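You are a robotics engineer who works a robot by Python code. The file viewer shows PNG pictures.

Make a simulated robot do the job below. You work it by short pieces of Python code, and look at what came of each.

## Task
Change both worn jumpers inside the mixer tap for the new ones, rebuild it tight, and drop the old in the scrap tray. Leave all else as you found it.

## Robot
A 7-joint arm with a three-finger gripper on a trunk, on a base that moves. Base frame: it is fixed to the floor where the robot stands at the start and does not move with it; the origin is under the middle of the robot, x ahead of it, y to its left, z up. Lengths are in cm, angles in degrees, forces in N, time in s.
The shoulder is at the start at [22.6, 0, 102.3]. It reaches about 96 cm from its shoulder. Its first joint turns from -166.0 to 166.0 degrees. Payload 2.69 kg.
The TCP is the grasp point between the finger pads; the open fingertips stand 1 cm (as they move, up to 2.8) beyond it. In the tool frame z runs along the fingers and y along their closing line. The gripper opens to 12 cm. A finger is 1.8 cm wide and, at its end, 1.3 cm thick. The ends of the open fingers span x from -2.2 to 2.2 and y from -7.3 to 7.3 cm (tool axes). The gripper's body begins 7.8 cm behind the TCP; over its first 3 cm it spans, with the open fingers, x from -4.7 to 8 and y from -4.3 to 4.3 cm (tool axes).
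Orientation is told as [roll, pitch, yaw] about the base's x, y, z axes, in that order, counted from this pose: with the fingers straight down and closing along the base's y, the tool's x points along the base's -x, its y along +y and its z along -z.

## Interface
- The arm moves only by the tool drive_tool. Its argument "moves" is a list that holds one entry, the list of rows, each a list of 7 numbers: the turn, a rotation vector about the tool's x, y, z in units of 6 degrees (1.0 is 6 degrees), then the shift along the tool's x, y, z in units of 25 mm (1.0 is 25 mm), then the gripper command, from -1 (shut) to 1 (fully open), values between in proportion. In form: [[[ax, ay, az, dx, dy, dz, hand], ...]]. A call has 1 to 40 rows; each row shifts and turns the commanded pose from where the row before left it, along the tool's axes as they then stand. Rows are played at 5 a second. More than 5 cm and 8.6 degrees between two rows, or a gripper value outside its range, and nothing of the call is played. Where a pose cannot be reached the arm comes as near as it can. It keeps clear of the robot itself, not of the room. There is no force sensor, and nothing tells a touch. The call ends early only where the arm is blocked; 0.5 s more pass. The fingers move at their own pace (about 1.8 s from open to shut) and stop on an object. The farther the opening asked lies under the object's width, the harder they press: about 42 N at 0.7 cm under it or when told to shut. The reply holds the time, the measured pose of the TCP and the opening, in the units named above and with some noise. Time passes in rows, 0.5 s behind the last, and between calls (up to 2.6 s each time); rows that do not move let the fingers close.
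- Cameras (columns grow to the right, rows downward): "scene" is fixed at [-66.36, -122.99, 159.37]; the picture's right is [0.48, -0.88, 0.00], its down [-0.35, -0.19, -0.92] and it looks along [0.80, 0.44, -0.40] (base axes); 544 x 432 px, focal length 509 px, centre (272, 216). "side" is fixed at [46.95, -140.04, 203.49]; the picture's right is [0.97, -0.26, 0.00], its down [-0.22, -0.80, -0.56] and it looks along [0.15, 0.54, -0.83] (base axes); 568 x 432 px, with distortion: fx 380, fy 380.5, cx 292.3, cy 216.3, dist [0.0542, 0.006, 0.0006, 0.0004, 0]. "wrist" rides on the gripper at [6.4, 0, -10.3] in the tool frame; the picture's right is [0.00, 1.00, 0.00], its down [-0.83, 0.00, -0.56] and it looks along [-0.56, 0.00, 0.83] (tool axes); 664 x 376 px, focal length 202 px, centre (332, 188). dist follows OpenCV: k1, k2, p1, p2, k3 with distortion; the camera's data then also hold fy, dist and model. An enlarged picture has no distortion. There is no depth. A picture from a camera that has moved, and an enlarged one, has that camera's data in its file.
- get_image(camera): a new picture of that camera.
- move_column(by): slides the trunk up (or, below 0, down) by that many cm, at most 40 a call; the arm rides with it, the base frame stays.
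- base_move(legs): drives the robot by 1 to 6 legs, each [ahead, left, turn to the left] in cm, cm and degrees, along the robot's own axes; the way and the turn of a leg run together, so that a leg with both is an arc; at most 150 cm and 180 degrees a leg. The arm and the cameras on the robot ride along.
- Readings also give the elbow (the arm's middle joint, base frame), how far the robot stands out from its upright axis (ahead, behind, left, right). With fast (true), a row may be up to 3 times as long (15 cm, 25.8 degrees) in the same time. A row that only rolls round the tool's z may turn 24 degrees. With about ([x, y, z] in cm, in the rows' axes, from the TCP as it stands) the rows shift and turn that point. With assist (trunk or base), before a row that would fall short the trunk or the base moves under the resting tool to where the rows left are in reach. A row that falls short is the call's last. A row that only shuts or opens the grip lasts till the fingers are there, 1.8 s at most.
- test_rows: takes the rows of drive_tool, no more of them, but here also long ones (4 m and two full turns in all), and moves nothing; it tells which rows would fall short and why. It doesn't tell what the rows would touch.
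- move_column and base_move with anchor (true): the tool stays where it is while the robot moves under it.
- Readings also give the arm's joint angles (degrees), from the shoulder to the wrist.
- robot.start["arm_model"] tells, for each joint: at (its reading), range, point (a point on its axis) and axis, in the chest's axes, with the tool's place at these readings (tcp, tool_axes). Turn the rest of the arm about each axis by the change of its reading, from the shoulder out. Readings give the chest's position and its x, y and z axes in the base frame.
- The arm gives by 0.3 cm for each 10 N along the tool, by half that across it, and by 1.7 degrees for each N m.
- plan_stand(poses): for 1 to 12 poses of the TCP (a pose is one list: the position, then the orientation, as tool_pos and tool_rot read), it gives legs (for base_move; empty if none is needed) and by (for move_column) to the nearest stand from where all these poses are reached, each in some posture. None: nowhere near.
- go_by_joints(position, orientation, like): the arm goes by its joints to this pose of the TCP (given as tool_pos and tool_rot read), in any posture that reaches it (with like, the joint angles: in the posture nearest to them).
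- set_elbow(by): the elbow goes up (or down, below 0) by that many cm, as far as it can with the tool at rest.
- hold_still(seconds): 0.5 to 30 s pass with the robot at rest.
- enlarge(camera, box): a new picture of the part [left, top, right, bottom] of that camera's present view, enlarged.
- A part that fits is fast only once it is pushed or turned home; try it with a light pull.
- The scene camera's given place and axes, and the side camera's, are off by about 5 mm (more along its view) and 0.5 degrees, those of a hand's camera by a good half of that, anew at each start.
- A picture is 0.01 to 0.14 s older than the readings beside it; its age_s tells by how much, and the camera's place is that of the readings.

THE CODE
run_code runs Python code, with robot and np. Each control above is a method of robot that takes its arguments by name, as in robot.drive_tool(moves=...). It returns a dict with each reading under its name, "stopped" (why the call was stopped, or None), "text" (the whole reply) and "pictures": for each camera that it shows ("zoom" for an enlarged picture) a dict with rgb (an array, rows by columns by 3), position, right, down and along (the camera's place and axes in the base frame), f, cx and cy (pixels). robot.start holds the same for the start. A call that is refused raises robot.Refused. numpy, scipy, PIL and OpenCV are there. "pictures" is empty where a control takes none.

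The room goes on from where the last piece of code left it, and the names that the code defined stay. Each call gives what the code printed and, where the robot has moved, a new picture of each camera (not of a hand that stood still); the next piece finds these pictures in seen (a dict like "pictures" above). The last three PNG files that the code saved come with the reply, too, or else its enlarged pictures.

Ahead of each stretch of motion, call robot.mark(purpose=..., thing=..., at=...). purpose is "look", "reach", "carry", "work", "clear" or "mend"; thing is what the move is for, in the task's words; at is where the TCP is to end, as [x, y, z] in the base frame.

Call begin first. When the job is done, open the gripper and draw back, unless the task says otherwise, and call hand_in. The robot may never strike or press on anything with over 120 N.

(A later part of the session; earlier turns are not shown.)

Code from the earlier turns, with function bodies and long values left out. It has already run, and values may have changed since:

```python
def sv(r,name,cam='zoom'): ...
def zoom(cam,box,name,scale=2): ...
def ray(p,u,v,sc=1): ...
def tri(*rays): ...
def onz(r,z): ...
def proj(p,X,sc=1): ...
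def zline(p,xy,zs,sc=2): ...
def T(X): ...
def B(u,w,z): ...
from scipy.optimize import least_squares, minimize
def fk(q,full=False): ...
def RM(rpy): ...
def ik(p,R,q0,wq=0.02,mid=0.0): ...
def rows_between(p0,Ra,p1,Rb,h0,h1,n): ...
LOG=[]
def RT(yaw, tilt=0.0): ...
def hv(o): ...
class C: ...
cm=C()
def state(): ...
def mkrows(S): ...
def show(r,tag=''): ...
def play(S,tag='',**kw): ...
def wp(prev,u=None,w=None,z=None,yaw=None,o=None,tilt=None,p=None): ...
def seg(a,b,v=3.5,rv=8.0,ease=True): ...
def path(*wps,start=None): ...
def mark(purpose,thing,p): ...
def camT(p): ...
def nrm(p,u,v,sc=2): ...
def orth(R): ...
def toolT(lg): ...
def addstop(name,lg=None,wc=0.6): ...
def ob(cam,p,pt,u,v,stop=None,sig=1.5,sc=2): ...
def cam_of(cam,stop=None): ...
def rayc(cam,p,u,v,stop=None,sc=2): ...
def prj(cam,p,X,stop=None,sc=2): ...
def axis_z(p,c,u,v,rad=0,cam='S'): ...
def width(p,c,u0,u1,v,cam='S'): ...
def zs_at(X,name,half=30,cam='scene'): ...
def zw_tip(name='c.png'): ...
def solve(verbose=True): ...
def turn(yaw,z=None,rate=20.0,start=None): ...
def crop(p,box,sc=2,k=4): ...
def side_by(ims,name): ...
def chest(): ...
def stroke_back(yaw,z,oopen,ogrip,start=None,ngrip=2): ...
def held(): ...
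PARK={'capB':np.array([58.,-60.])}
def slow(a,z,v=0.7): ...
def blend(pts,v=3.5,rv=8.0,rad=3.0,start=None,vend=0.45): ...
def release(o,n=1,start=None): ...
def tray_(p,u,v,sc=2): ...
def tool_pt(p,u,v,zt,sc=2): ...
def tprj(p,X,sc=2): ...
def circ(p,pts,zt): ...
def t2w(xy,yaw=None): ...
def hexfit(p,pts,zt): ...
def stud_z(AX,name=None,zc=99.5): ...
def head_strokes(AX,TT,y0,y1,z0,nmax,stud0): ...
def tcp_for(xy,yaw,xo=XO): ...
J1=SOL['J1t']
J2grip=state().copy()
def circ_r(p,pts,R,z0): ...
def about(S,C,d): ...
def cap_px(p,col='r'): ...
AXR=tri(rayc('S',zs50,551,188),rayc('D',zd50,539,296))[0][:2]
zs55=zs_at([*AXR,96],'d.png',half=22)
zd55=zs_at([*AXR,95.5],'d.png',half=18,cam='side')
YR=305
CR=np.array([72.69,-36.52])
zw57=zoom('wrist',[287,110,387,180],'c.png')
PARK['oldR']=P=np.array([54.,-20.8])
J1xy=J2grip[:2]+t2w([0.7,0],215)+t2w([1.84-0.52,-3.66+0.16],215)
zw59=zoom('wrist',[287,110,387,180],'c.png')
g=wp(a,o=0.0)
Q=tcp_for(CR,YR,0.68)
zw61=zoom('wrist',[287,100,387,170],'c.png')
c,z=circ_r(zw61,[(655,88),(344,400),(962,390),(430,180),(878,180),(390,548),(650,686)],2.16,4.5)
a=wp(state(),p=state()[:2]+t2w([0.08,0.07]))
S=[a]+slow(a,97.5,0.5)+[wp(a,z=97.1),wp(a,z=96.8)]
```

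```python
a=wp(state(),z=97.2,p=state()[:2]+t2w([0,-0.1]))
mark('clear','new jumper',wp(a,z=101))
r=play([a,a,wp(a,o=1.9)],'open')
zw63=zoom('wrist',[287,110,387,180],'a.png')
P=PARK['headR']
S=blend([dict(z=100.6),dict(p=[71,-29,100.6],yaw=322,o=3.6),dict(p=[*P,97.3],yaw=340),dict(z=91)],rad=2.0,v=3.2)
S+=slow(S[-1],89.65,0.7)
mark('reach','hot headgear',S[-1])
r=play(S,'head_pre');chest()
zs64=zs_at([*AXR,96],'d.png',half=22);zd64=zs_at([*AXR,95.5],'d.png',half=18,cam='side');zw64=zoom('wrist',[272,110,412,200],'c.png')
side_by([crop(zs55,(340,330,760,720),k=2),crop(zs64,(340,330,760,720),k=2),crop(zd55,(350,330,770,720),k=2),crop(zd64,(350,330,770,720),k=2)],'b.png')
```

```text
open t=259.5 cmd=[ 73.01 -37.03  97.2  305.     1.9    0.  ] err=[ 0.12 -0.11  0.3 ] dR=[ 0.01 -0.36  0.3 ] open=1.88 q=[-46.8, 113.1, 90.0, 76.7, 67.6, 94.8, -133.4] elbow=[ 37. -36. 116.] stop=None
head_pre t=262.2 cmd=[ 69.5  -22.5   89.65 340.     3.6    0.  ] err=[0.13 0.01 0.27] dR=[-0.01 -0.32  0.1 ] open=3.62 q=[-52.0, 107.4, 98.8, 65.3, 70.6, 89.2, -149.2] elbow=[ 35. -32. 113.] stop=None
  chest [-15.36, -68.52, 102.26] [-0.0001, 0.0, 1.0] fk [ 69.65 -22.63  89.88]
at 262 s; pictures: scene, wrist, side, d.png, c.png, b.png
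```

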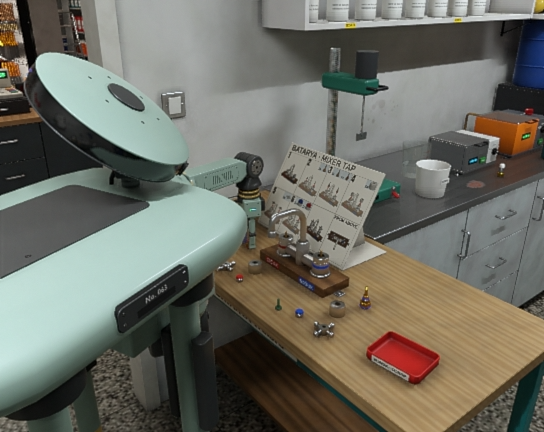

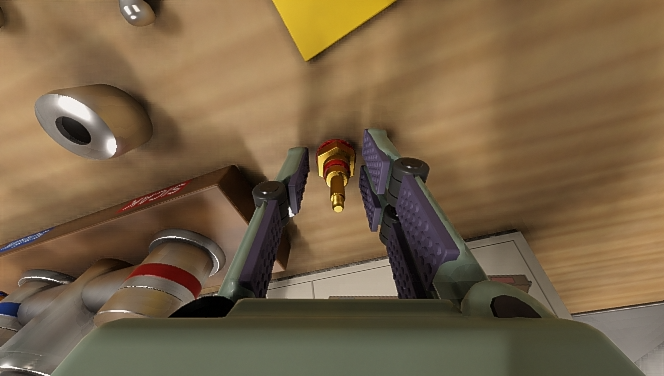

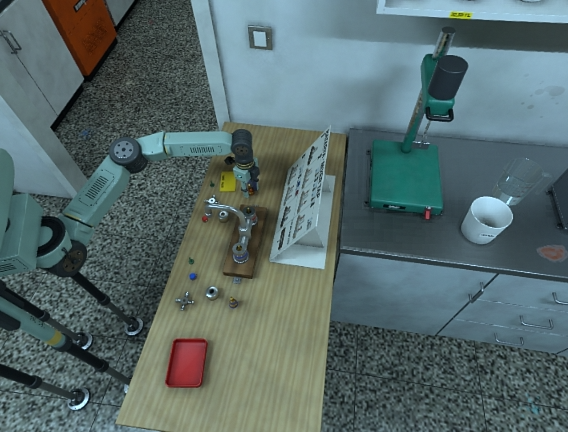

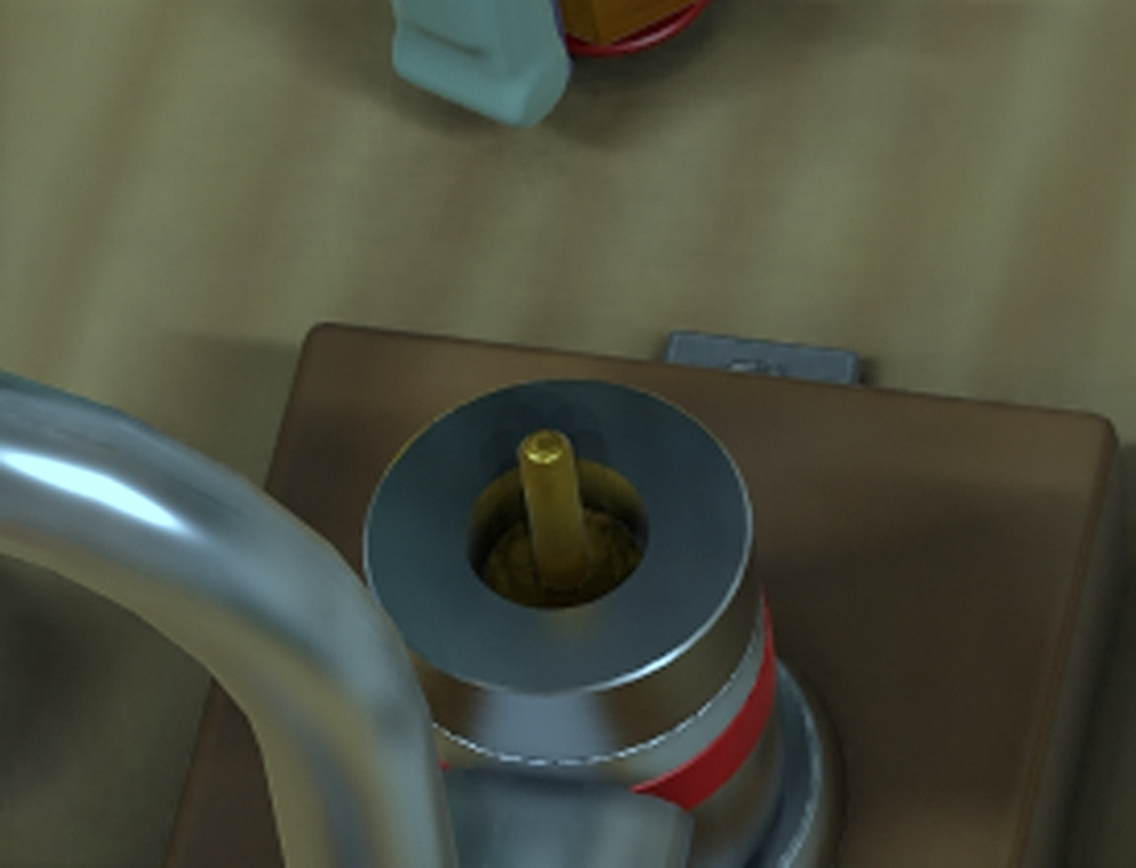

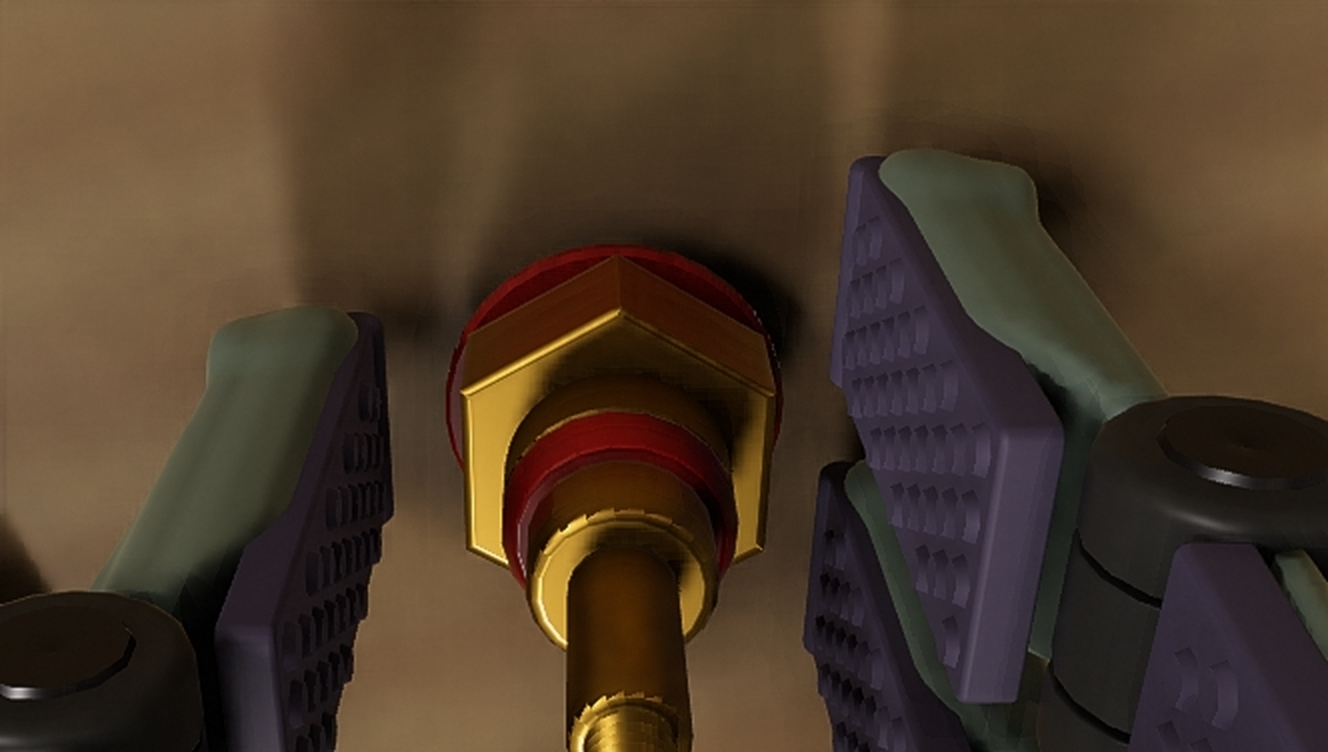

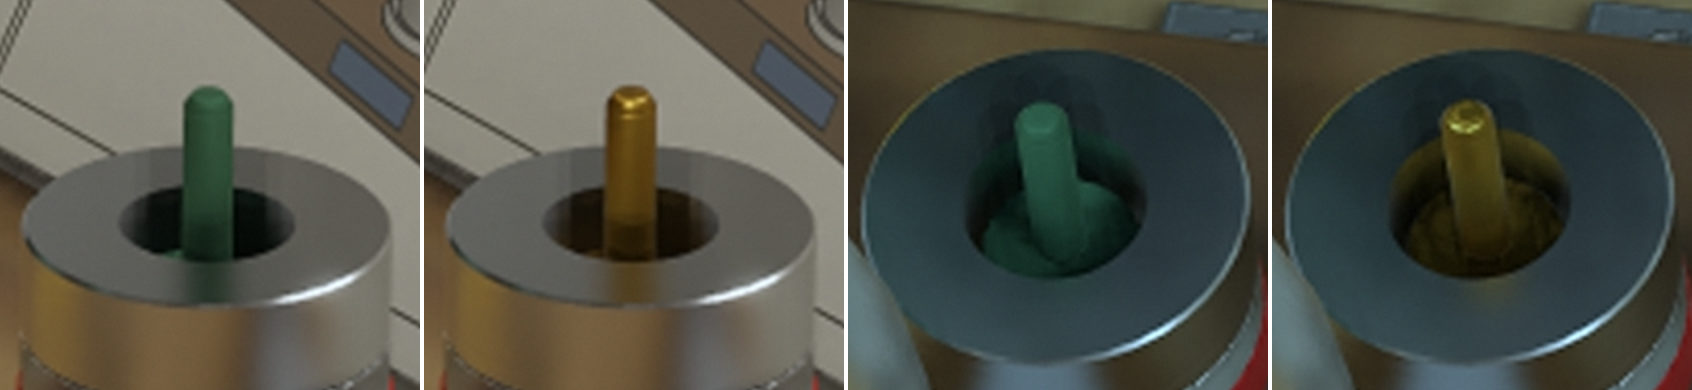

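```python
hx=[(621,308),(463,394),(774,395),(467,549),(763,550)]
print(circ_r(zw64,hx,1.40,1.5),hexfit(zw64,hx,1.58))
cm.p[2]+=0.13
a=wp(state(),p=state()[:2]+t2w([-0.05,0.04]),z=cm.p[2]-0.22);g=wp(a,o=1.0)
mark('reach','hot headgear',g)
r=play([a,a,g,g],'grip');chest()
zw65=zoom('wrist',[272,110,412,200],'a.png')
S=blend([dict(z=95),dict(p=[71,-28,101.5]),dict(p=[*CR,101.8]),dict(z=100.25)],v=3.3,rad=2.5)
mark('carry','hot headgear',[*CR,98])
r=play(S,'to_bore');chest()
zs66=zs_at([*AXR,96.5],'b.png',half=22);zw66=zoom('wrist',[272,100,412,190],'c.png')
```

```text
(array([-0.16,  0.06]), np.float64(1.6802607610735798)) (array([-0.11,  0.06]), np.float64(1.388326940458671), np.float64(0.08310980586028853))
grip t=263.7 cmd=[ 69.56 -22.48  89.56 340.     1.     0.  ] err=[-0.07 -0.13  0.12] dR=[-0.01 -0.32  0.1 ] open=2.47 q=[-52.0, 107.2, 98.9, 65.5, 70.7, 89.0, -149.3] elbow=[ 35. -33. 112.] stop=None
  chest [-15.35, -68.51, 102.26] [0.0001, 0.0, 1.0] fk [ 69.68 -22.7   89.58]
to_bore t=265.9 cmd=[ 72.69 -36.52 100.25 340.     1.     0.  ] err=[-0.01 -0.07 -0.14] dR=[-0.03  0.22  0.2 ] open=2.47 q=[-46.4, 116.9, 91.9, 74.1, 63.5, 95.7, -166.0] elbow=[ 37. -36. 119.] stop=None
  chest [-15.39, -68.33, 102.48] [0.0001, 0.0001, 1.0] fk [ 72.69 -36.62 100.12]
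at 266 s; pictures: scene, wrist, side, a.png, b.png, c.png
```

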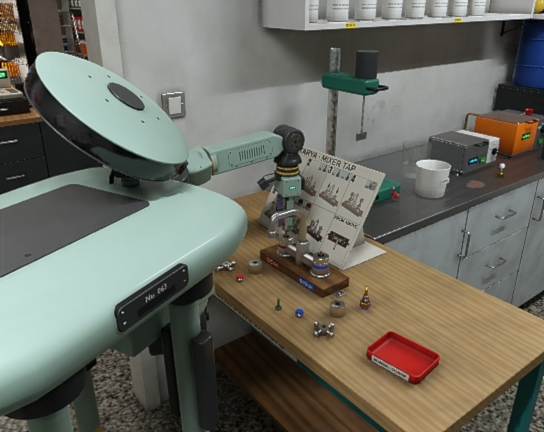

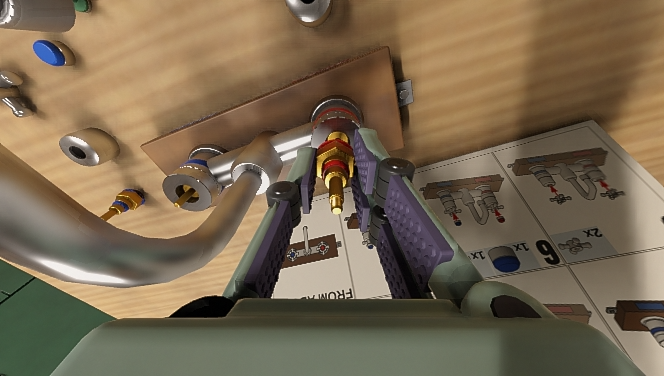

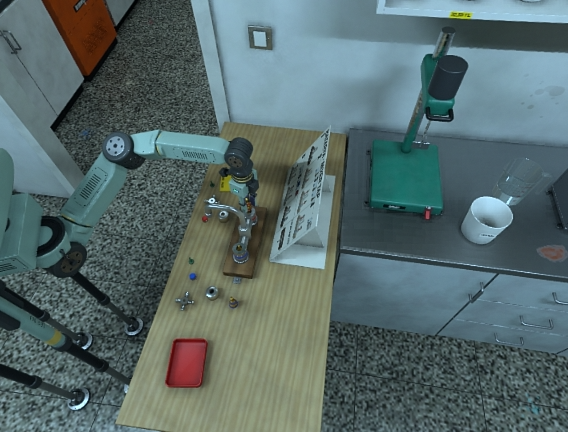

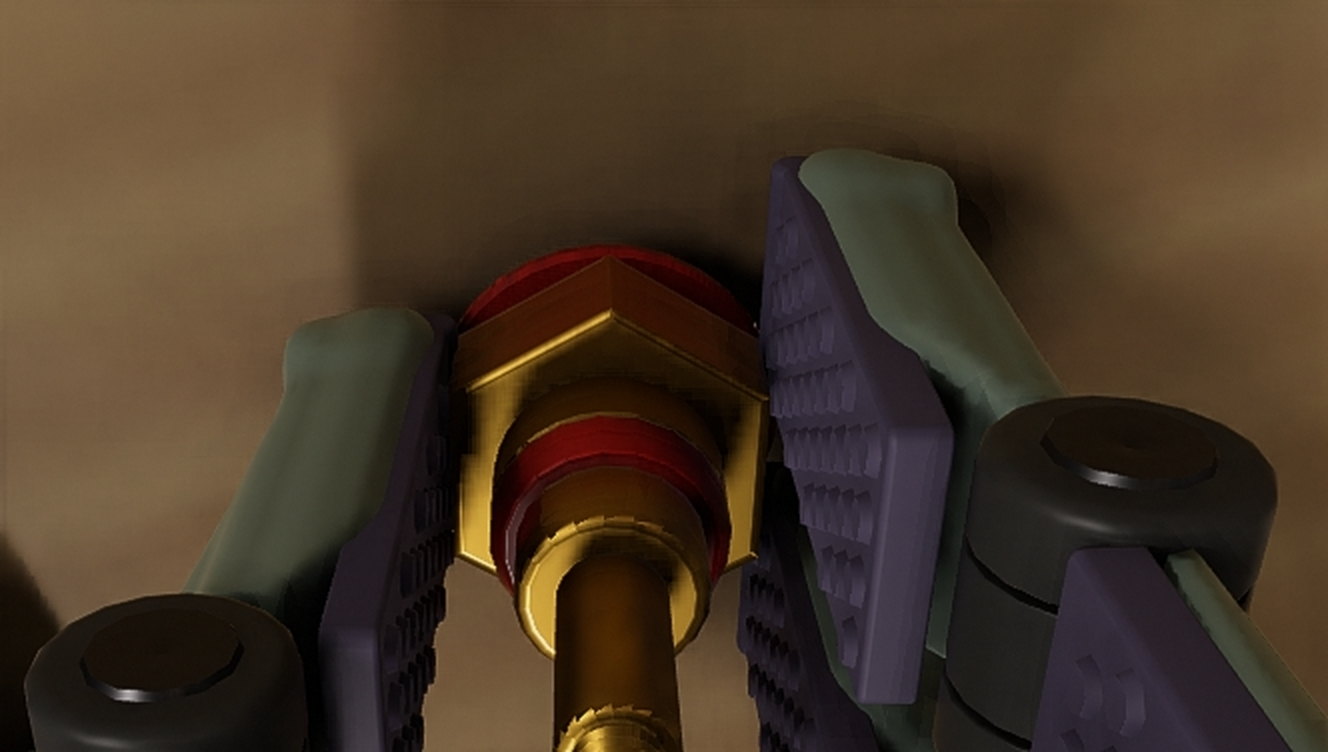

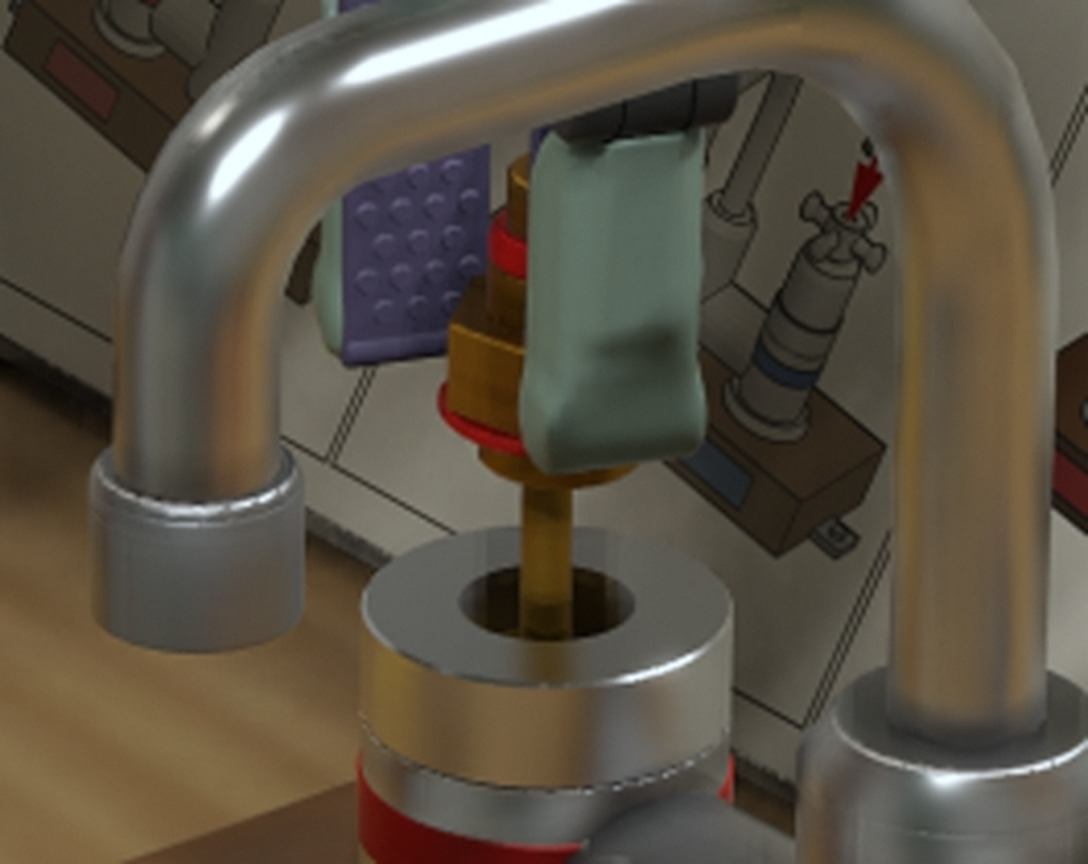

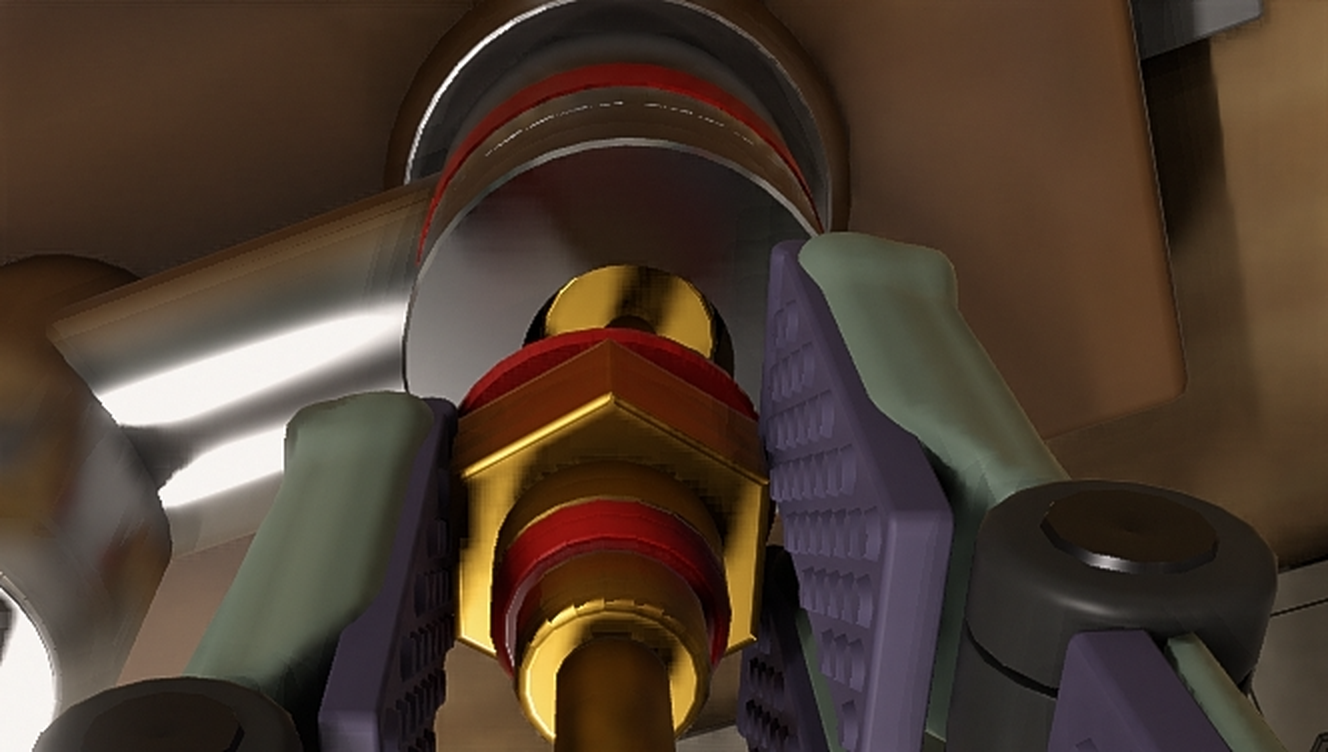

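```python
def circ_fixed(p,pts,R,zt):
    Q=np.array([tool_pt(p,u,v,zt)[:2] for u,v in pts])
    r_=least_squares(lambda c:np.linalg.norm(Q-c,axis=1)-R,[0,0]);return r_.x,np.abs(r_.fun).max().round(3)
print('spigot z',axis_z(zs66,AXR,557,489,0.94))
zt=axis_z(zs66,AXR,557,489,0.94)[0]+3.22-94.82;print(zt)
print('body',circ_fixed(zw66,[(628,139),(402,345),(470,205),(790,203),(420,272)],2.16,zt),circ_r(zw66,[(628,139),(402,345),(470,205),(790,203),(420,272)],2.16,zt))
print('bore',circ_fixed(zw66,[(628,265),(525,345),(733,355),(560,290),(700,291)],1.04,zt))
print('hex',hexfit(zw66,[(612,392),(455,480),(770,483),(459,640),(757,640)],1.36))
```

```text
spigot z (np.float64(96.77687225507376), np.float64(0.10999866303733433))
5.176872255073761
body (array([0.05, 0.22]), np.float64(0.015)) (array([0.09, 0.22]), np.float64(5.022190847407))
bore (array([0.03, 0.23]), np.float64(0.017))
hex (array([-0.03,  0.  ]), np.float64(1.3857865207044138), np.float64(0.12458462892060916))
at 266 s; pictures: none, as the robot has not moved
```

```python
a=wp(state(),p=state()[:2]+t2w([0.07,0.19]))
mark('work','hot headgear',wp(a,z=97.5))
r=play([a,wp(a,z=100.15)],'align');chest()
zs67=zs_at([*AXR,96.5],'a.png',half=22);zw67=zoom('wrist',[272,100,412,190],'b.png')
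```

```text
align t=266.4 cmd=[ 72.69 -36.32 100.15 340.     1.     0.  ] err=[0.05 0.01 0.07] dR=[-0.03  0.22  0.1 ] open=2.47 q=[-46.5, 116.9, 91.9, 73.7, 63.6, 95.9, -165.4] elbow=[ 37. -36. 119.] stop=None
  chest [-15.4, -68.34, 102.48] [0.0, 0.0, 1.0] fk [ 72.62 -36.29 100.24]
at 266 s; pictures: scene, wrist, side, a.png, b.png
```

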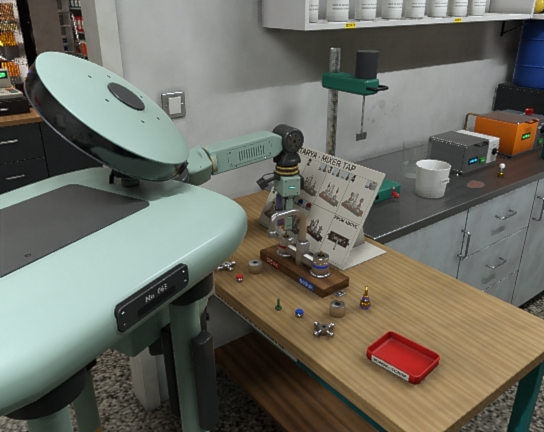

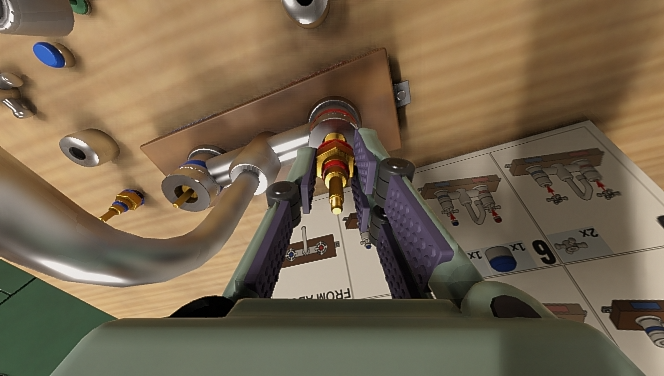

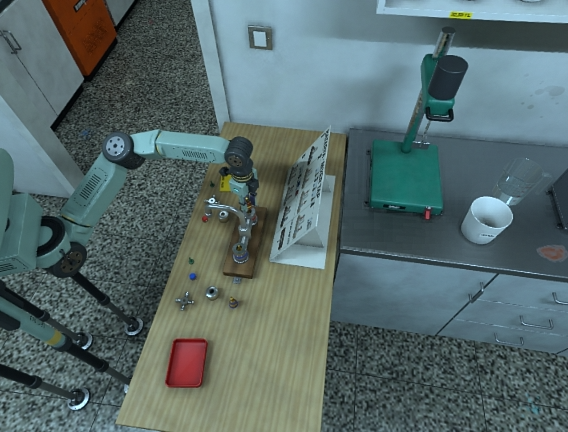

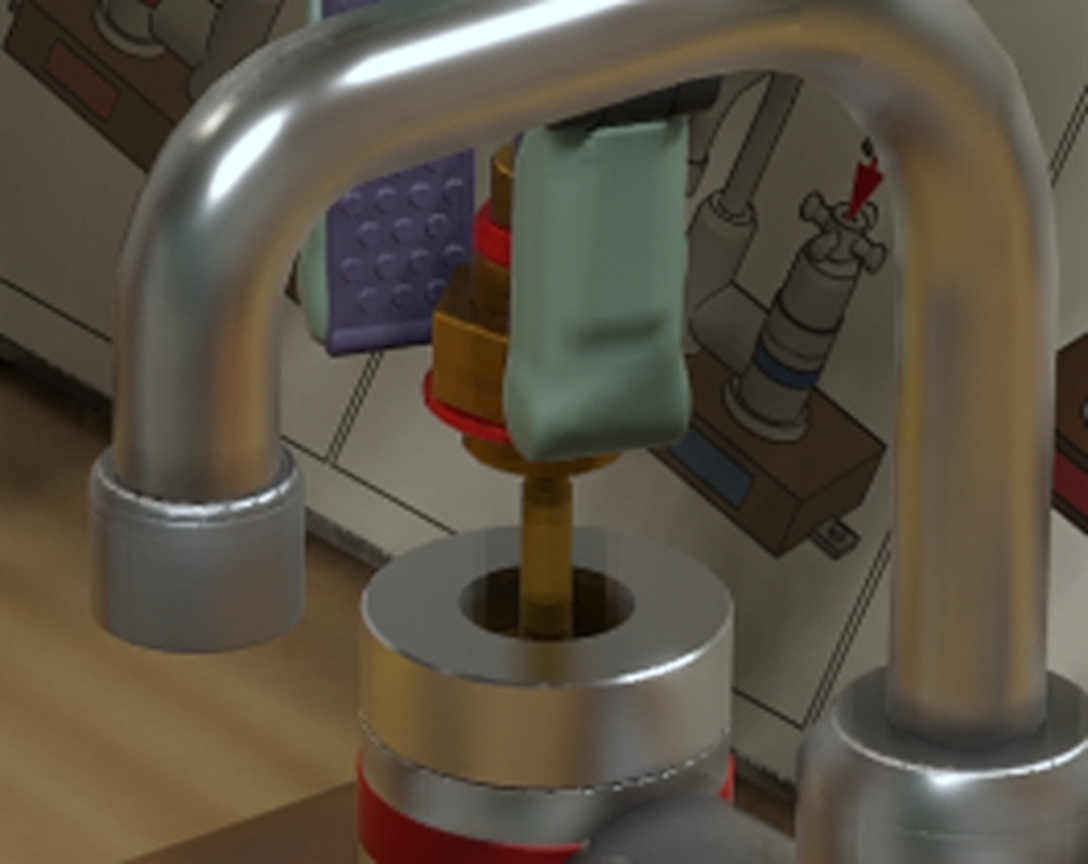

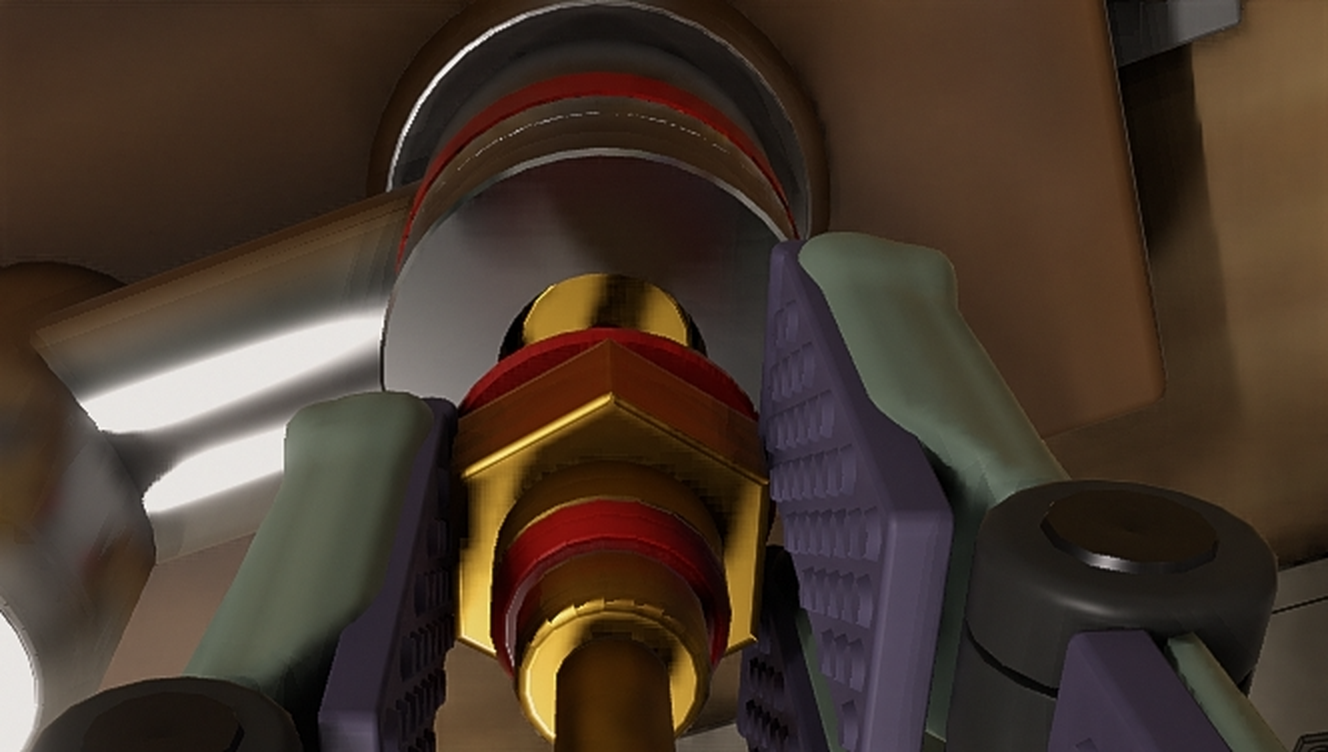

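```python
a=wp(state(),p=state()[:2]+t2w([-0.05,-0.03]))
r=play(slow(a,99.2,0.35),'enter');chest()
zs68=zs_at([*AXR,96.5],'a.png',half=22)
if LOG[-1]['p'][2]-cm.p[2]<0.3:
    r=play(slow(state(),97.75,0.4),'down');chest()
zs69=zs_at([*AXR,96.5],'b.png',half=22);zw69=zoom('wrist',[272,110,412,200],'c.png')
```

```text
enter t=267.4 cmd=[ 72.73 -36.36  99.2  340.     1.     0.  ] err=[ 0.11 -0.18  0.01] dR=[-0.03  0.22  0.1 ] open=2.47 q=[-46.6, 116.2, 92.4, 74.6, 64.0, 94.9, -165.9] elbow=[ 37. -36. 118.] stop=None
  chest [-15.38, -68.34, 102.48] [0.0002, 0.0, 1.0] fk [ 72.74 -36.37  99.15]
down t=268.4 cmd=[ 72.73 -36.36  97.75 340.     1.     0.  ] err=[ 0.   -0.11  0.39] dR=[-0.06  0.13  0.1 ] open=2.47 q=[-46.9, 115.5, 92.9, 75.6, 64.5, 93.8, -166.2] elbow=[ 37. -36. 118.] stop=None
  chest [-15.42, -68.35, 102.5] [-0.0003, 0.0, 1.0] fk [ 72.72 -36.34  98.09]
at 268 s; pictures: scene, wrist, side, a.png, b.png, c.png
```

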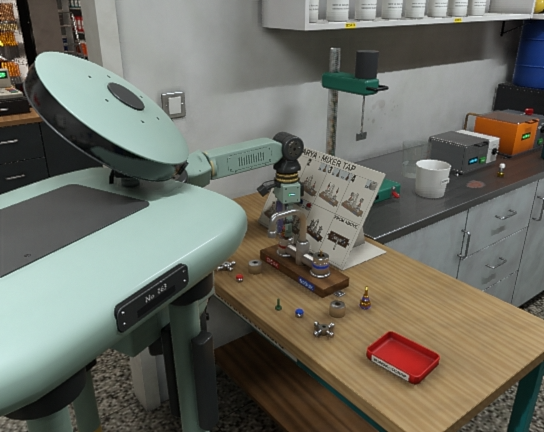

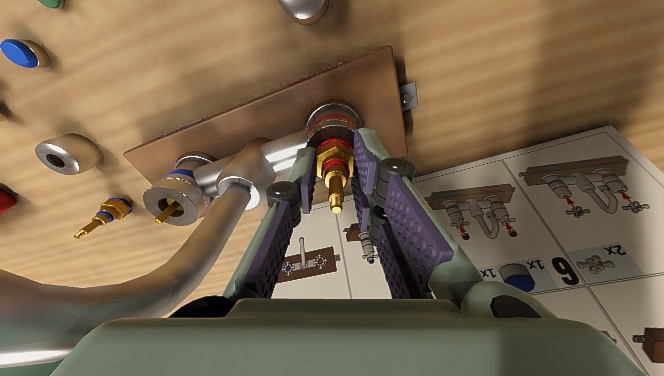

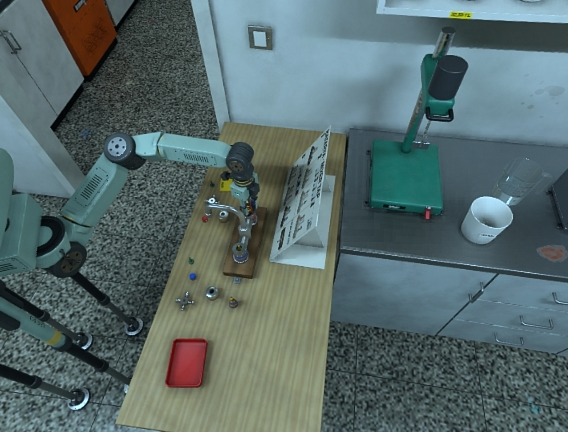

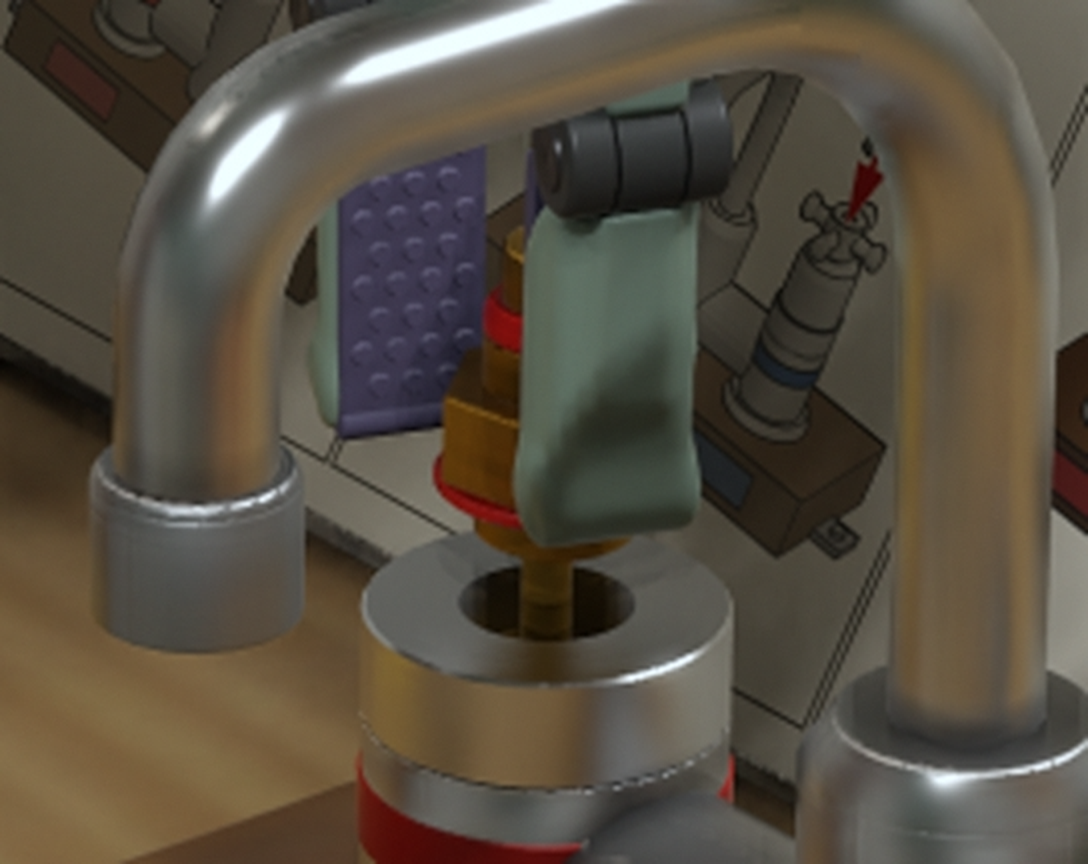

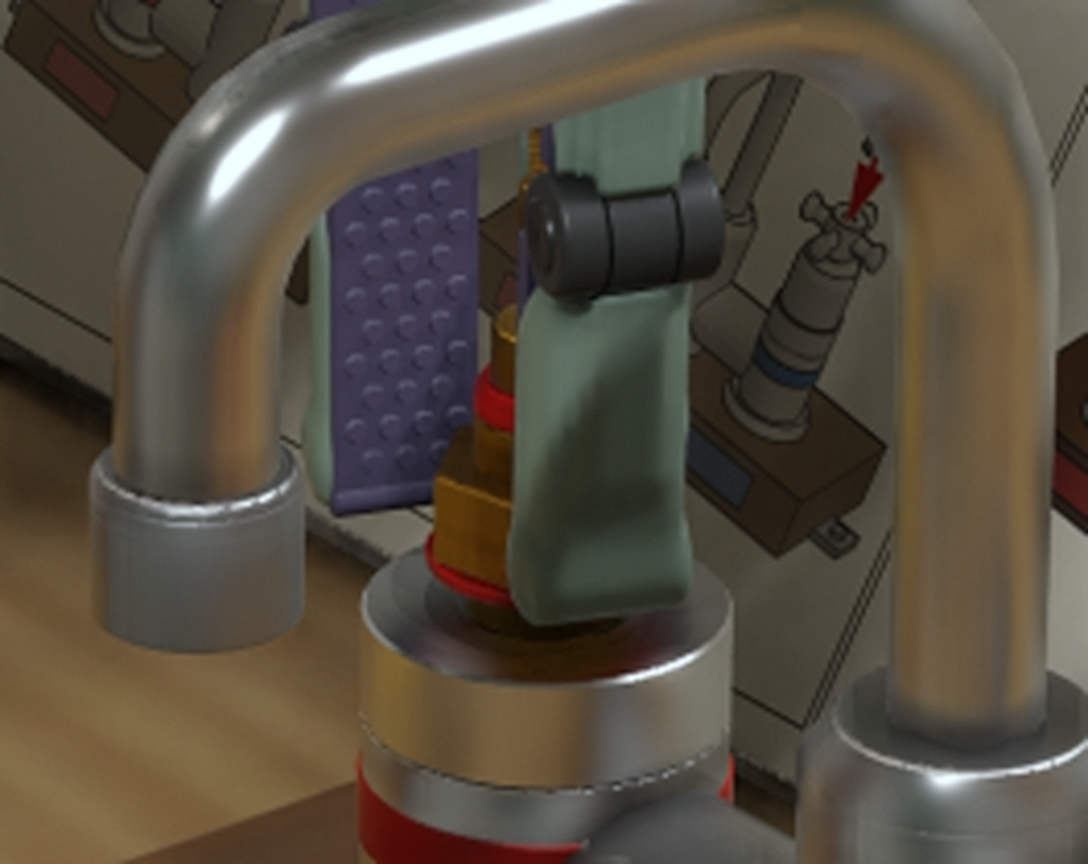

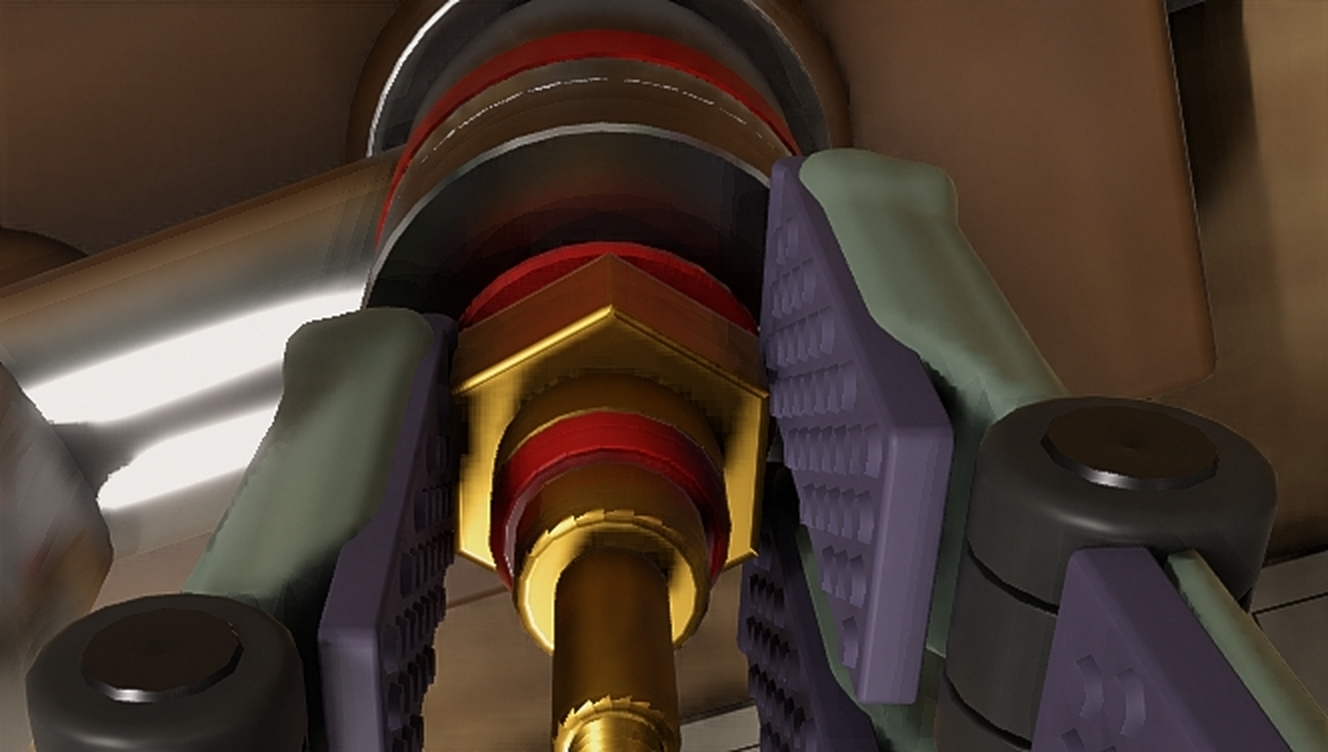

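```python
print(state(), chest())
print(PARK)
print(LOG[-3:])
```

```text
  chest [-15.42, -68.35, 102.5] [-0.0003, 0.0, 1.0] fk [ 72.72 -36.34  98.09]
[ 72.73 -36.36  97.75 340.     1.     0.  ] None
{'capB': array([ 58., -60.]), 'handleB': array([ 58. , -68.5]), 'coverB': array([ 66., -65.]), 'headB': array([ 73.5, -67.5]), 'oldB': array([ 55.5, -54.5]), 'capR': array([ 55.5, -37. ]), 'handleR': array([ 56.5, -29. ]), 'coverR': array([ 62.2, -35.3]), 'headR': array([ 69.5, -22.5]), 'oldR': array([ 54. , -20.8])}
[{'tag': 'align', 'cmd': array([ 72.69, -36.32, 100.15, 340.  ,   1.  ,   0.  ]), 'p': array([ 72.74, -36.31, 100.22]), 'dR': array([-0.03,  0.22,  0.1 ]), 'o': 2.47, 'r': {'stopped': None, 'text': "time: 266.4\ntool_pos: [52.34, -62.21, 100.22]\ntool_rot: [-0.1, 0.2, -43.3]\nopening: 2.47\njoint angles: [-46.5, 116.9, 91.9, 73.7, 63.6, 95.9, -165.4]\nelbow: [19.44, -47.73, 118.74]\njoints allow a turn about the tool's z of: [340.0, -10.0]\ntrunk travel left (down, up): [-60.1, 1.2]\nrobot x, y, heading: [-27.94, -68.33, -0.6]\nstands out: [85.2, 30.6, 30.6, 30.6]\nchest position: [-15.4, -68.34, 102.48]\nchest axes: [[0.9999, -0.0112, 0.0], [0.0112, 0.9999, 0.0], [0.0, 0.0, 1.0]]", 'time': 266.4, 'tool_pos': [52.34, -62.21, 100.22], 'tool_rot': [-0.1, 0.2, -43.3], 'opening': 2.47, 'joint angles': [-46.5, 116.9, 91.9, 73.7, 63.6, 95.9, -165.4], 'elbow': [19.44, -47.73, 118.74], "joints allow a turn about the tool's z of": [340.0, -10.0], 'trunk travel left (down, up)': [-60.1, 1.2], 'robot x, y, heading': [-27.94, -68.33, -0.6], 'stands out': [85.2, 30.6, 30.6, 30.6], 'chest position': [-15.4, -68.34, 102.48], 'chest axes': [[0.9999, -0.0112, 0.0], [0.0112, 0.9999, 0.0], [0.0, 0.0, 1.0]]}}, {'tag': 'enter', 'cmd': array([ 72.73, -36.36,  99.2 , 340.  ,   1.  ,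   0.  ]), 'p': array([ 72.83, -36.54,  99.21]), 'dR': array([-0.03,  0.22,  0.1 ]), 'o': 2.47, 'r': {'stopped': None, 'text': "time: 267.4\ntool_pos: [52.33, -62.46, 99.21]\ntool_rot: [-0.1, 0.2, -43.3]\nopening: 2.47\njoint angles: [-46.6, 116.2, 92.4, 74.6, 64.0, 94.9, -165.9]\nelbow: [19.92, -47.71, 118.11]\njoints allow a turn about the tool's z of: [340.0, -10.0]\ntrunk travel left (down, up): [-60.1, 1.2]\nrobot x, y, heading: [-27.94, -68.33, -0.6]\nstands out: [85.3, 30.6, 30.6, 30.6]\nchest position: [-15.38, -68.34, 102.48]\nchest axes: [[0.9999, -0.0112, -0.0002], [0.0112, 0.9999, 0.0], [0.0002, 0.0, 1.0]]", 'time': 267.4, 'tool_pos': [52.33, -62.46, 99.21], 'tool_rot': [-0.1, 0.2, -43.3], 'opening': 2.47, 'joint angles': [-46.6, 116.2, 92.4, 74.6, 64.0, 94.9, -165.9], 'elbow': [19.92, -47.71, 118.11], "joints allow a turn about the tool's z of": [340.0, -10.0], 'trunk travel left (down, up)': [-60.1, 1.2], 'robot x, y, heading': [-27.94, -68.33, -0.6], 'stands out': [85.3, 30.6, 30.6, 30.6], 'chest position': [-15.38, -68.34, 102.48], 'chest axes': [[0.9999, -0.0112, -0.0002], [0.0112, 0.9999, 0.0], [0.0002, 0.0, 1.0]]}}, {'tag': 'down', 'cmd': array([ 72.73, -36.36,  97.75, 340.  ,   1.  ,   0.  ]), 'p': array([ 72.73, -36.48,  98.14]), 'dR': array([-0.06,  0.13,  0.1 ]), 'o': 2.47, 'r': {'stopped': None, 'text': "time: 268.4\ntool_pos: [52.26, -62.36, 98.14]\ntool_rot: [-0.1, 0.1, -43.3]\nopening: 2.47\njoint angles: [-46.9, 115.5, 92.9, 75.6, 64.5, 93.8, -166.2]\nelbow: [19.53, -47.54, 117.63]\njoints allow a turn about the tool's z of: [340.0, -10.0]\ntrunk travel left (down, up): [-60.1, 1.2]\nrobot x, y, heading: [-27.94, -68.33, -0.6]\nstands out: [85.3, 30.6, 30.6, 30.6]\nchest position: [-15.42, -68.35, 102.5]\nchest axes: [[0.9999, -0.0112, 0.0003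], [0.0112, 0.9999, 0.0], [-0.0003, 0.0, 1.0]]", 'time': 268.4, 'tool_pos': [52.26, -62.36, 98.14], 'tool_rot': [-0.1, 0.1, -43.3], 'opening': 2.47, 'joint angles': [-46.9, 115.5, 92.9, 75.6, 64.5, 93.8, -166.2], 'elbow': [19.53, -47.54, 117.63], "joints allow a turn about the tool's z of": [340.0, -10.0], 'trunk travel left (down, up)': [-60.1, 1.2], 'robot x, y, heading': [-27.94, -68.33, -0.6], 'stands out': [85.3, 30.6, 30.6, 30.6], 'chest position': [-15.42, -68.35, 102.5], 'chest axes': [[0.9999, -0.0112, 0.0003], [0.0112, 0.9999, 0.0], [-0.0003, 0.0, 1.0]]}}]
at 268 s; pictures: none, as the robot has not moved
```

```python
print('before',stud_z(AXR,'a0.png'))
mark('work','headgear of the hot side: screw in',[72.73,-36.4,97.5])
play(turn(100,z=97.66),'screw');chest()
print('after',stud_z(AXR,'a1.png'))
```

```text
before 102.5
screw t=271.3 cmd=[ 72.73 -36.36  97.66 100.     1.     0.  ] err=[ 0.07 -0.16  0.32] dR=[0.1  0.02 0.3 ] open=2.47 q=[-46.2, 104.2, 78.8, 76.1, 78.6, 104.0, 69.8] elbow=[ 38. -34. 112.] stop=None
  chest [-15.49, -68.45, 102.67] [-0.0005, 0.0001, 1.0] fk [ 72.73 -36.5   98.04]
after 102.5
at 271 s; pictures: scene, wrist, side, a0.png, a1.png
```

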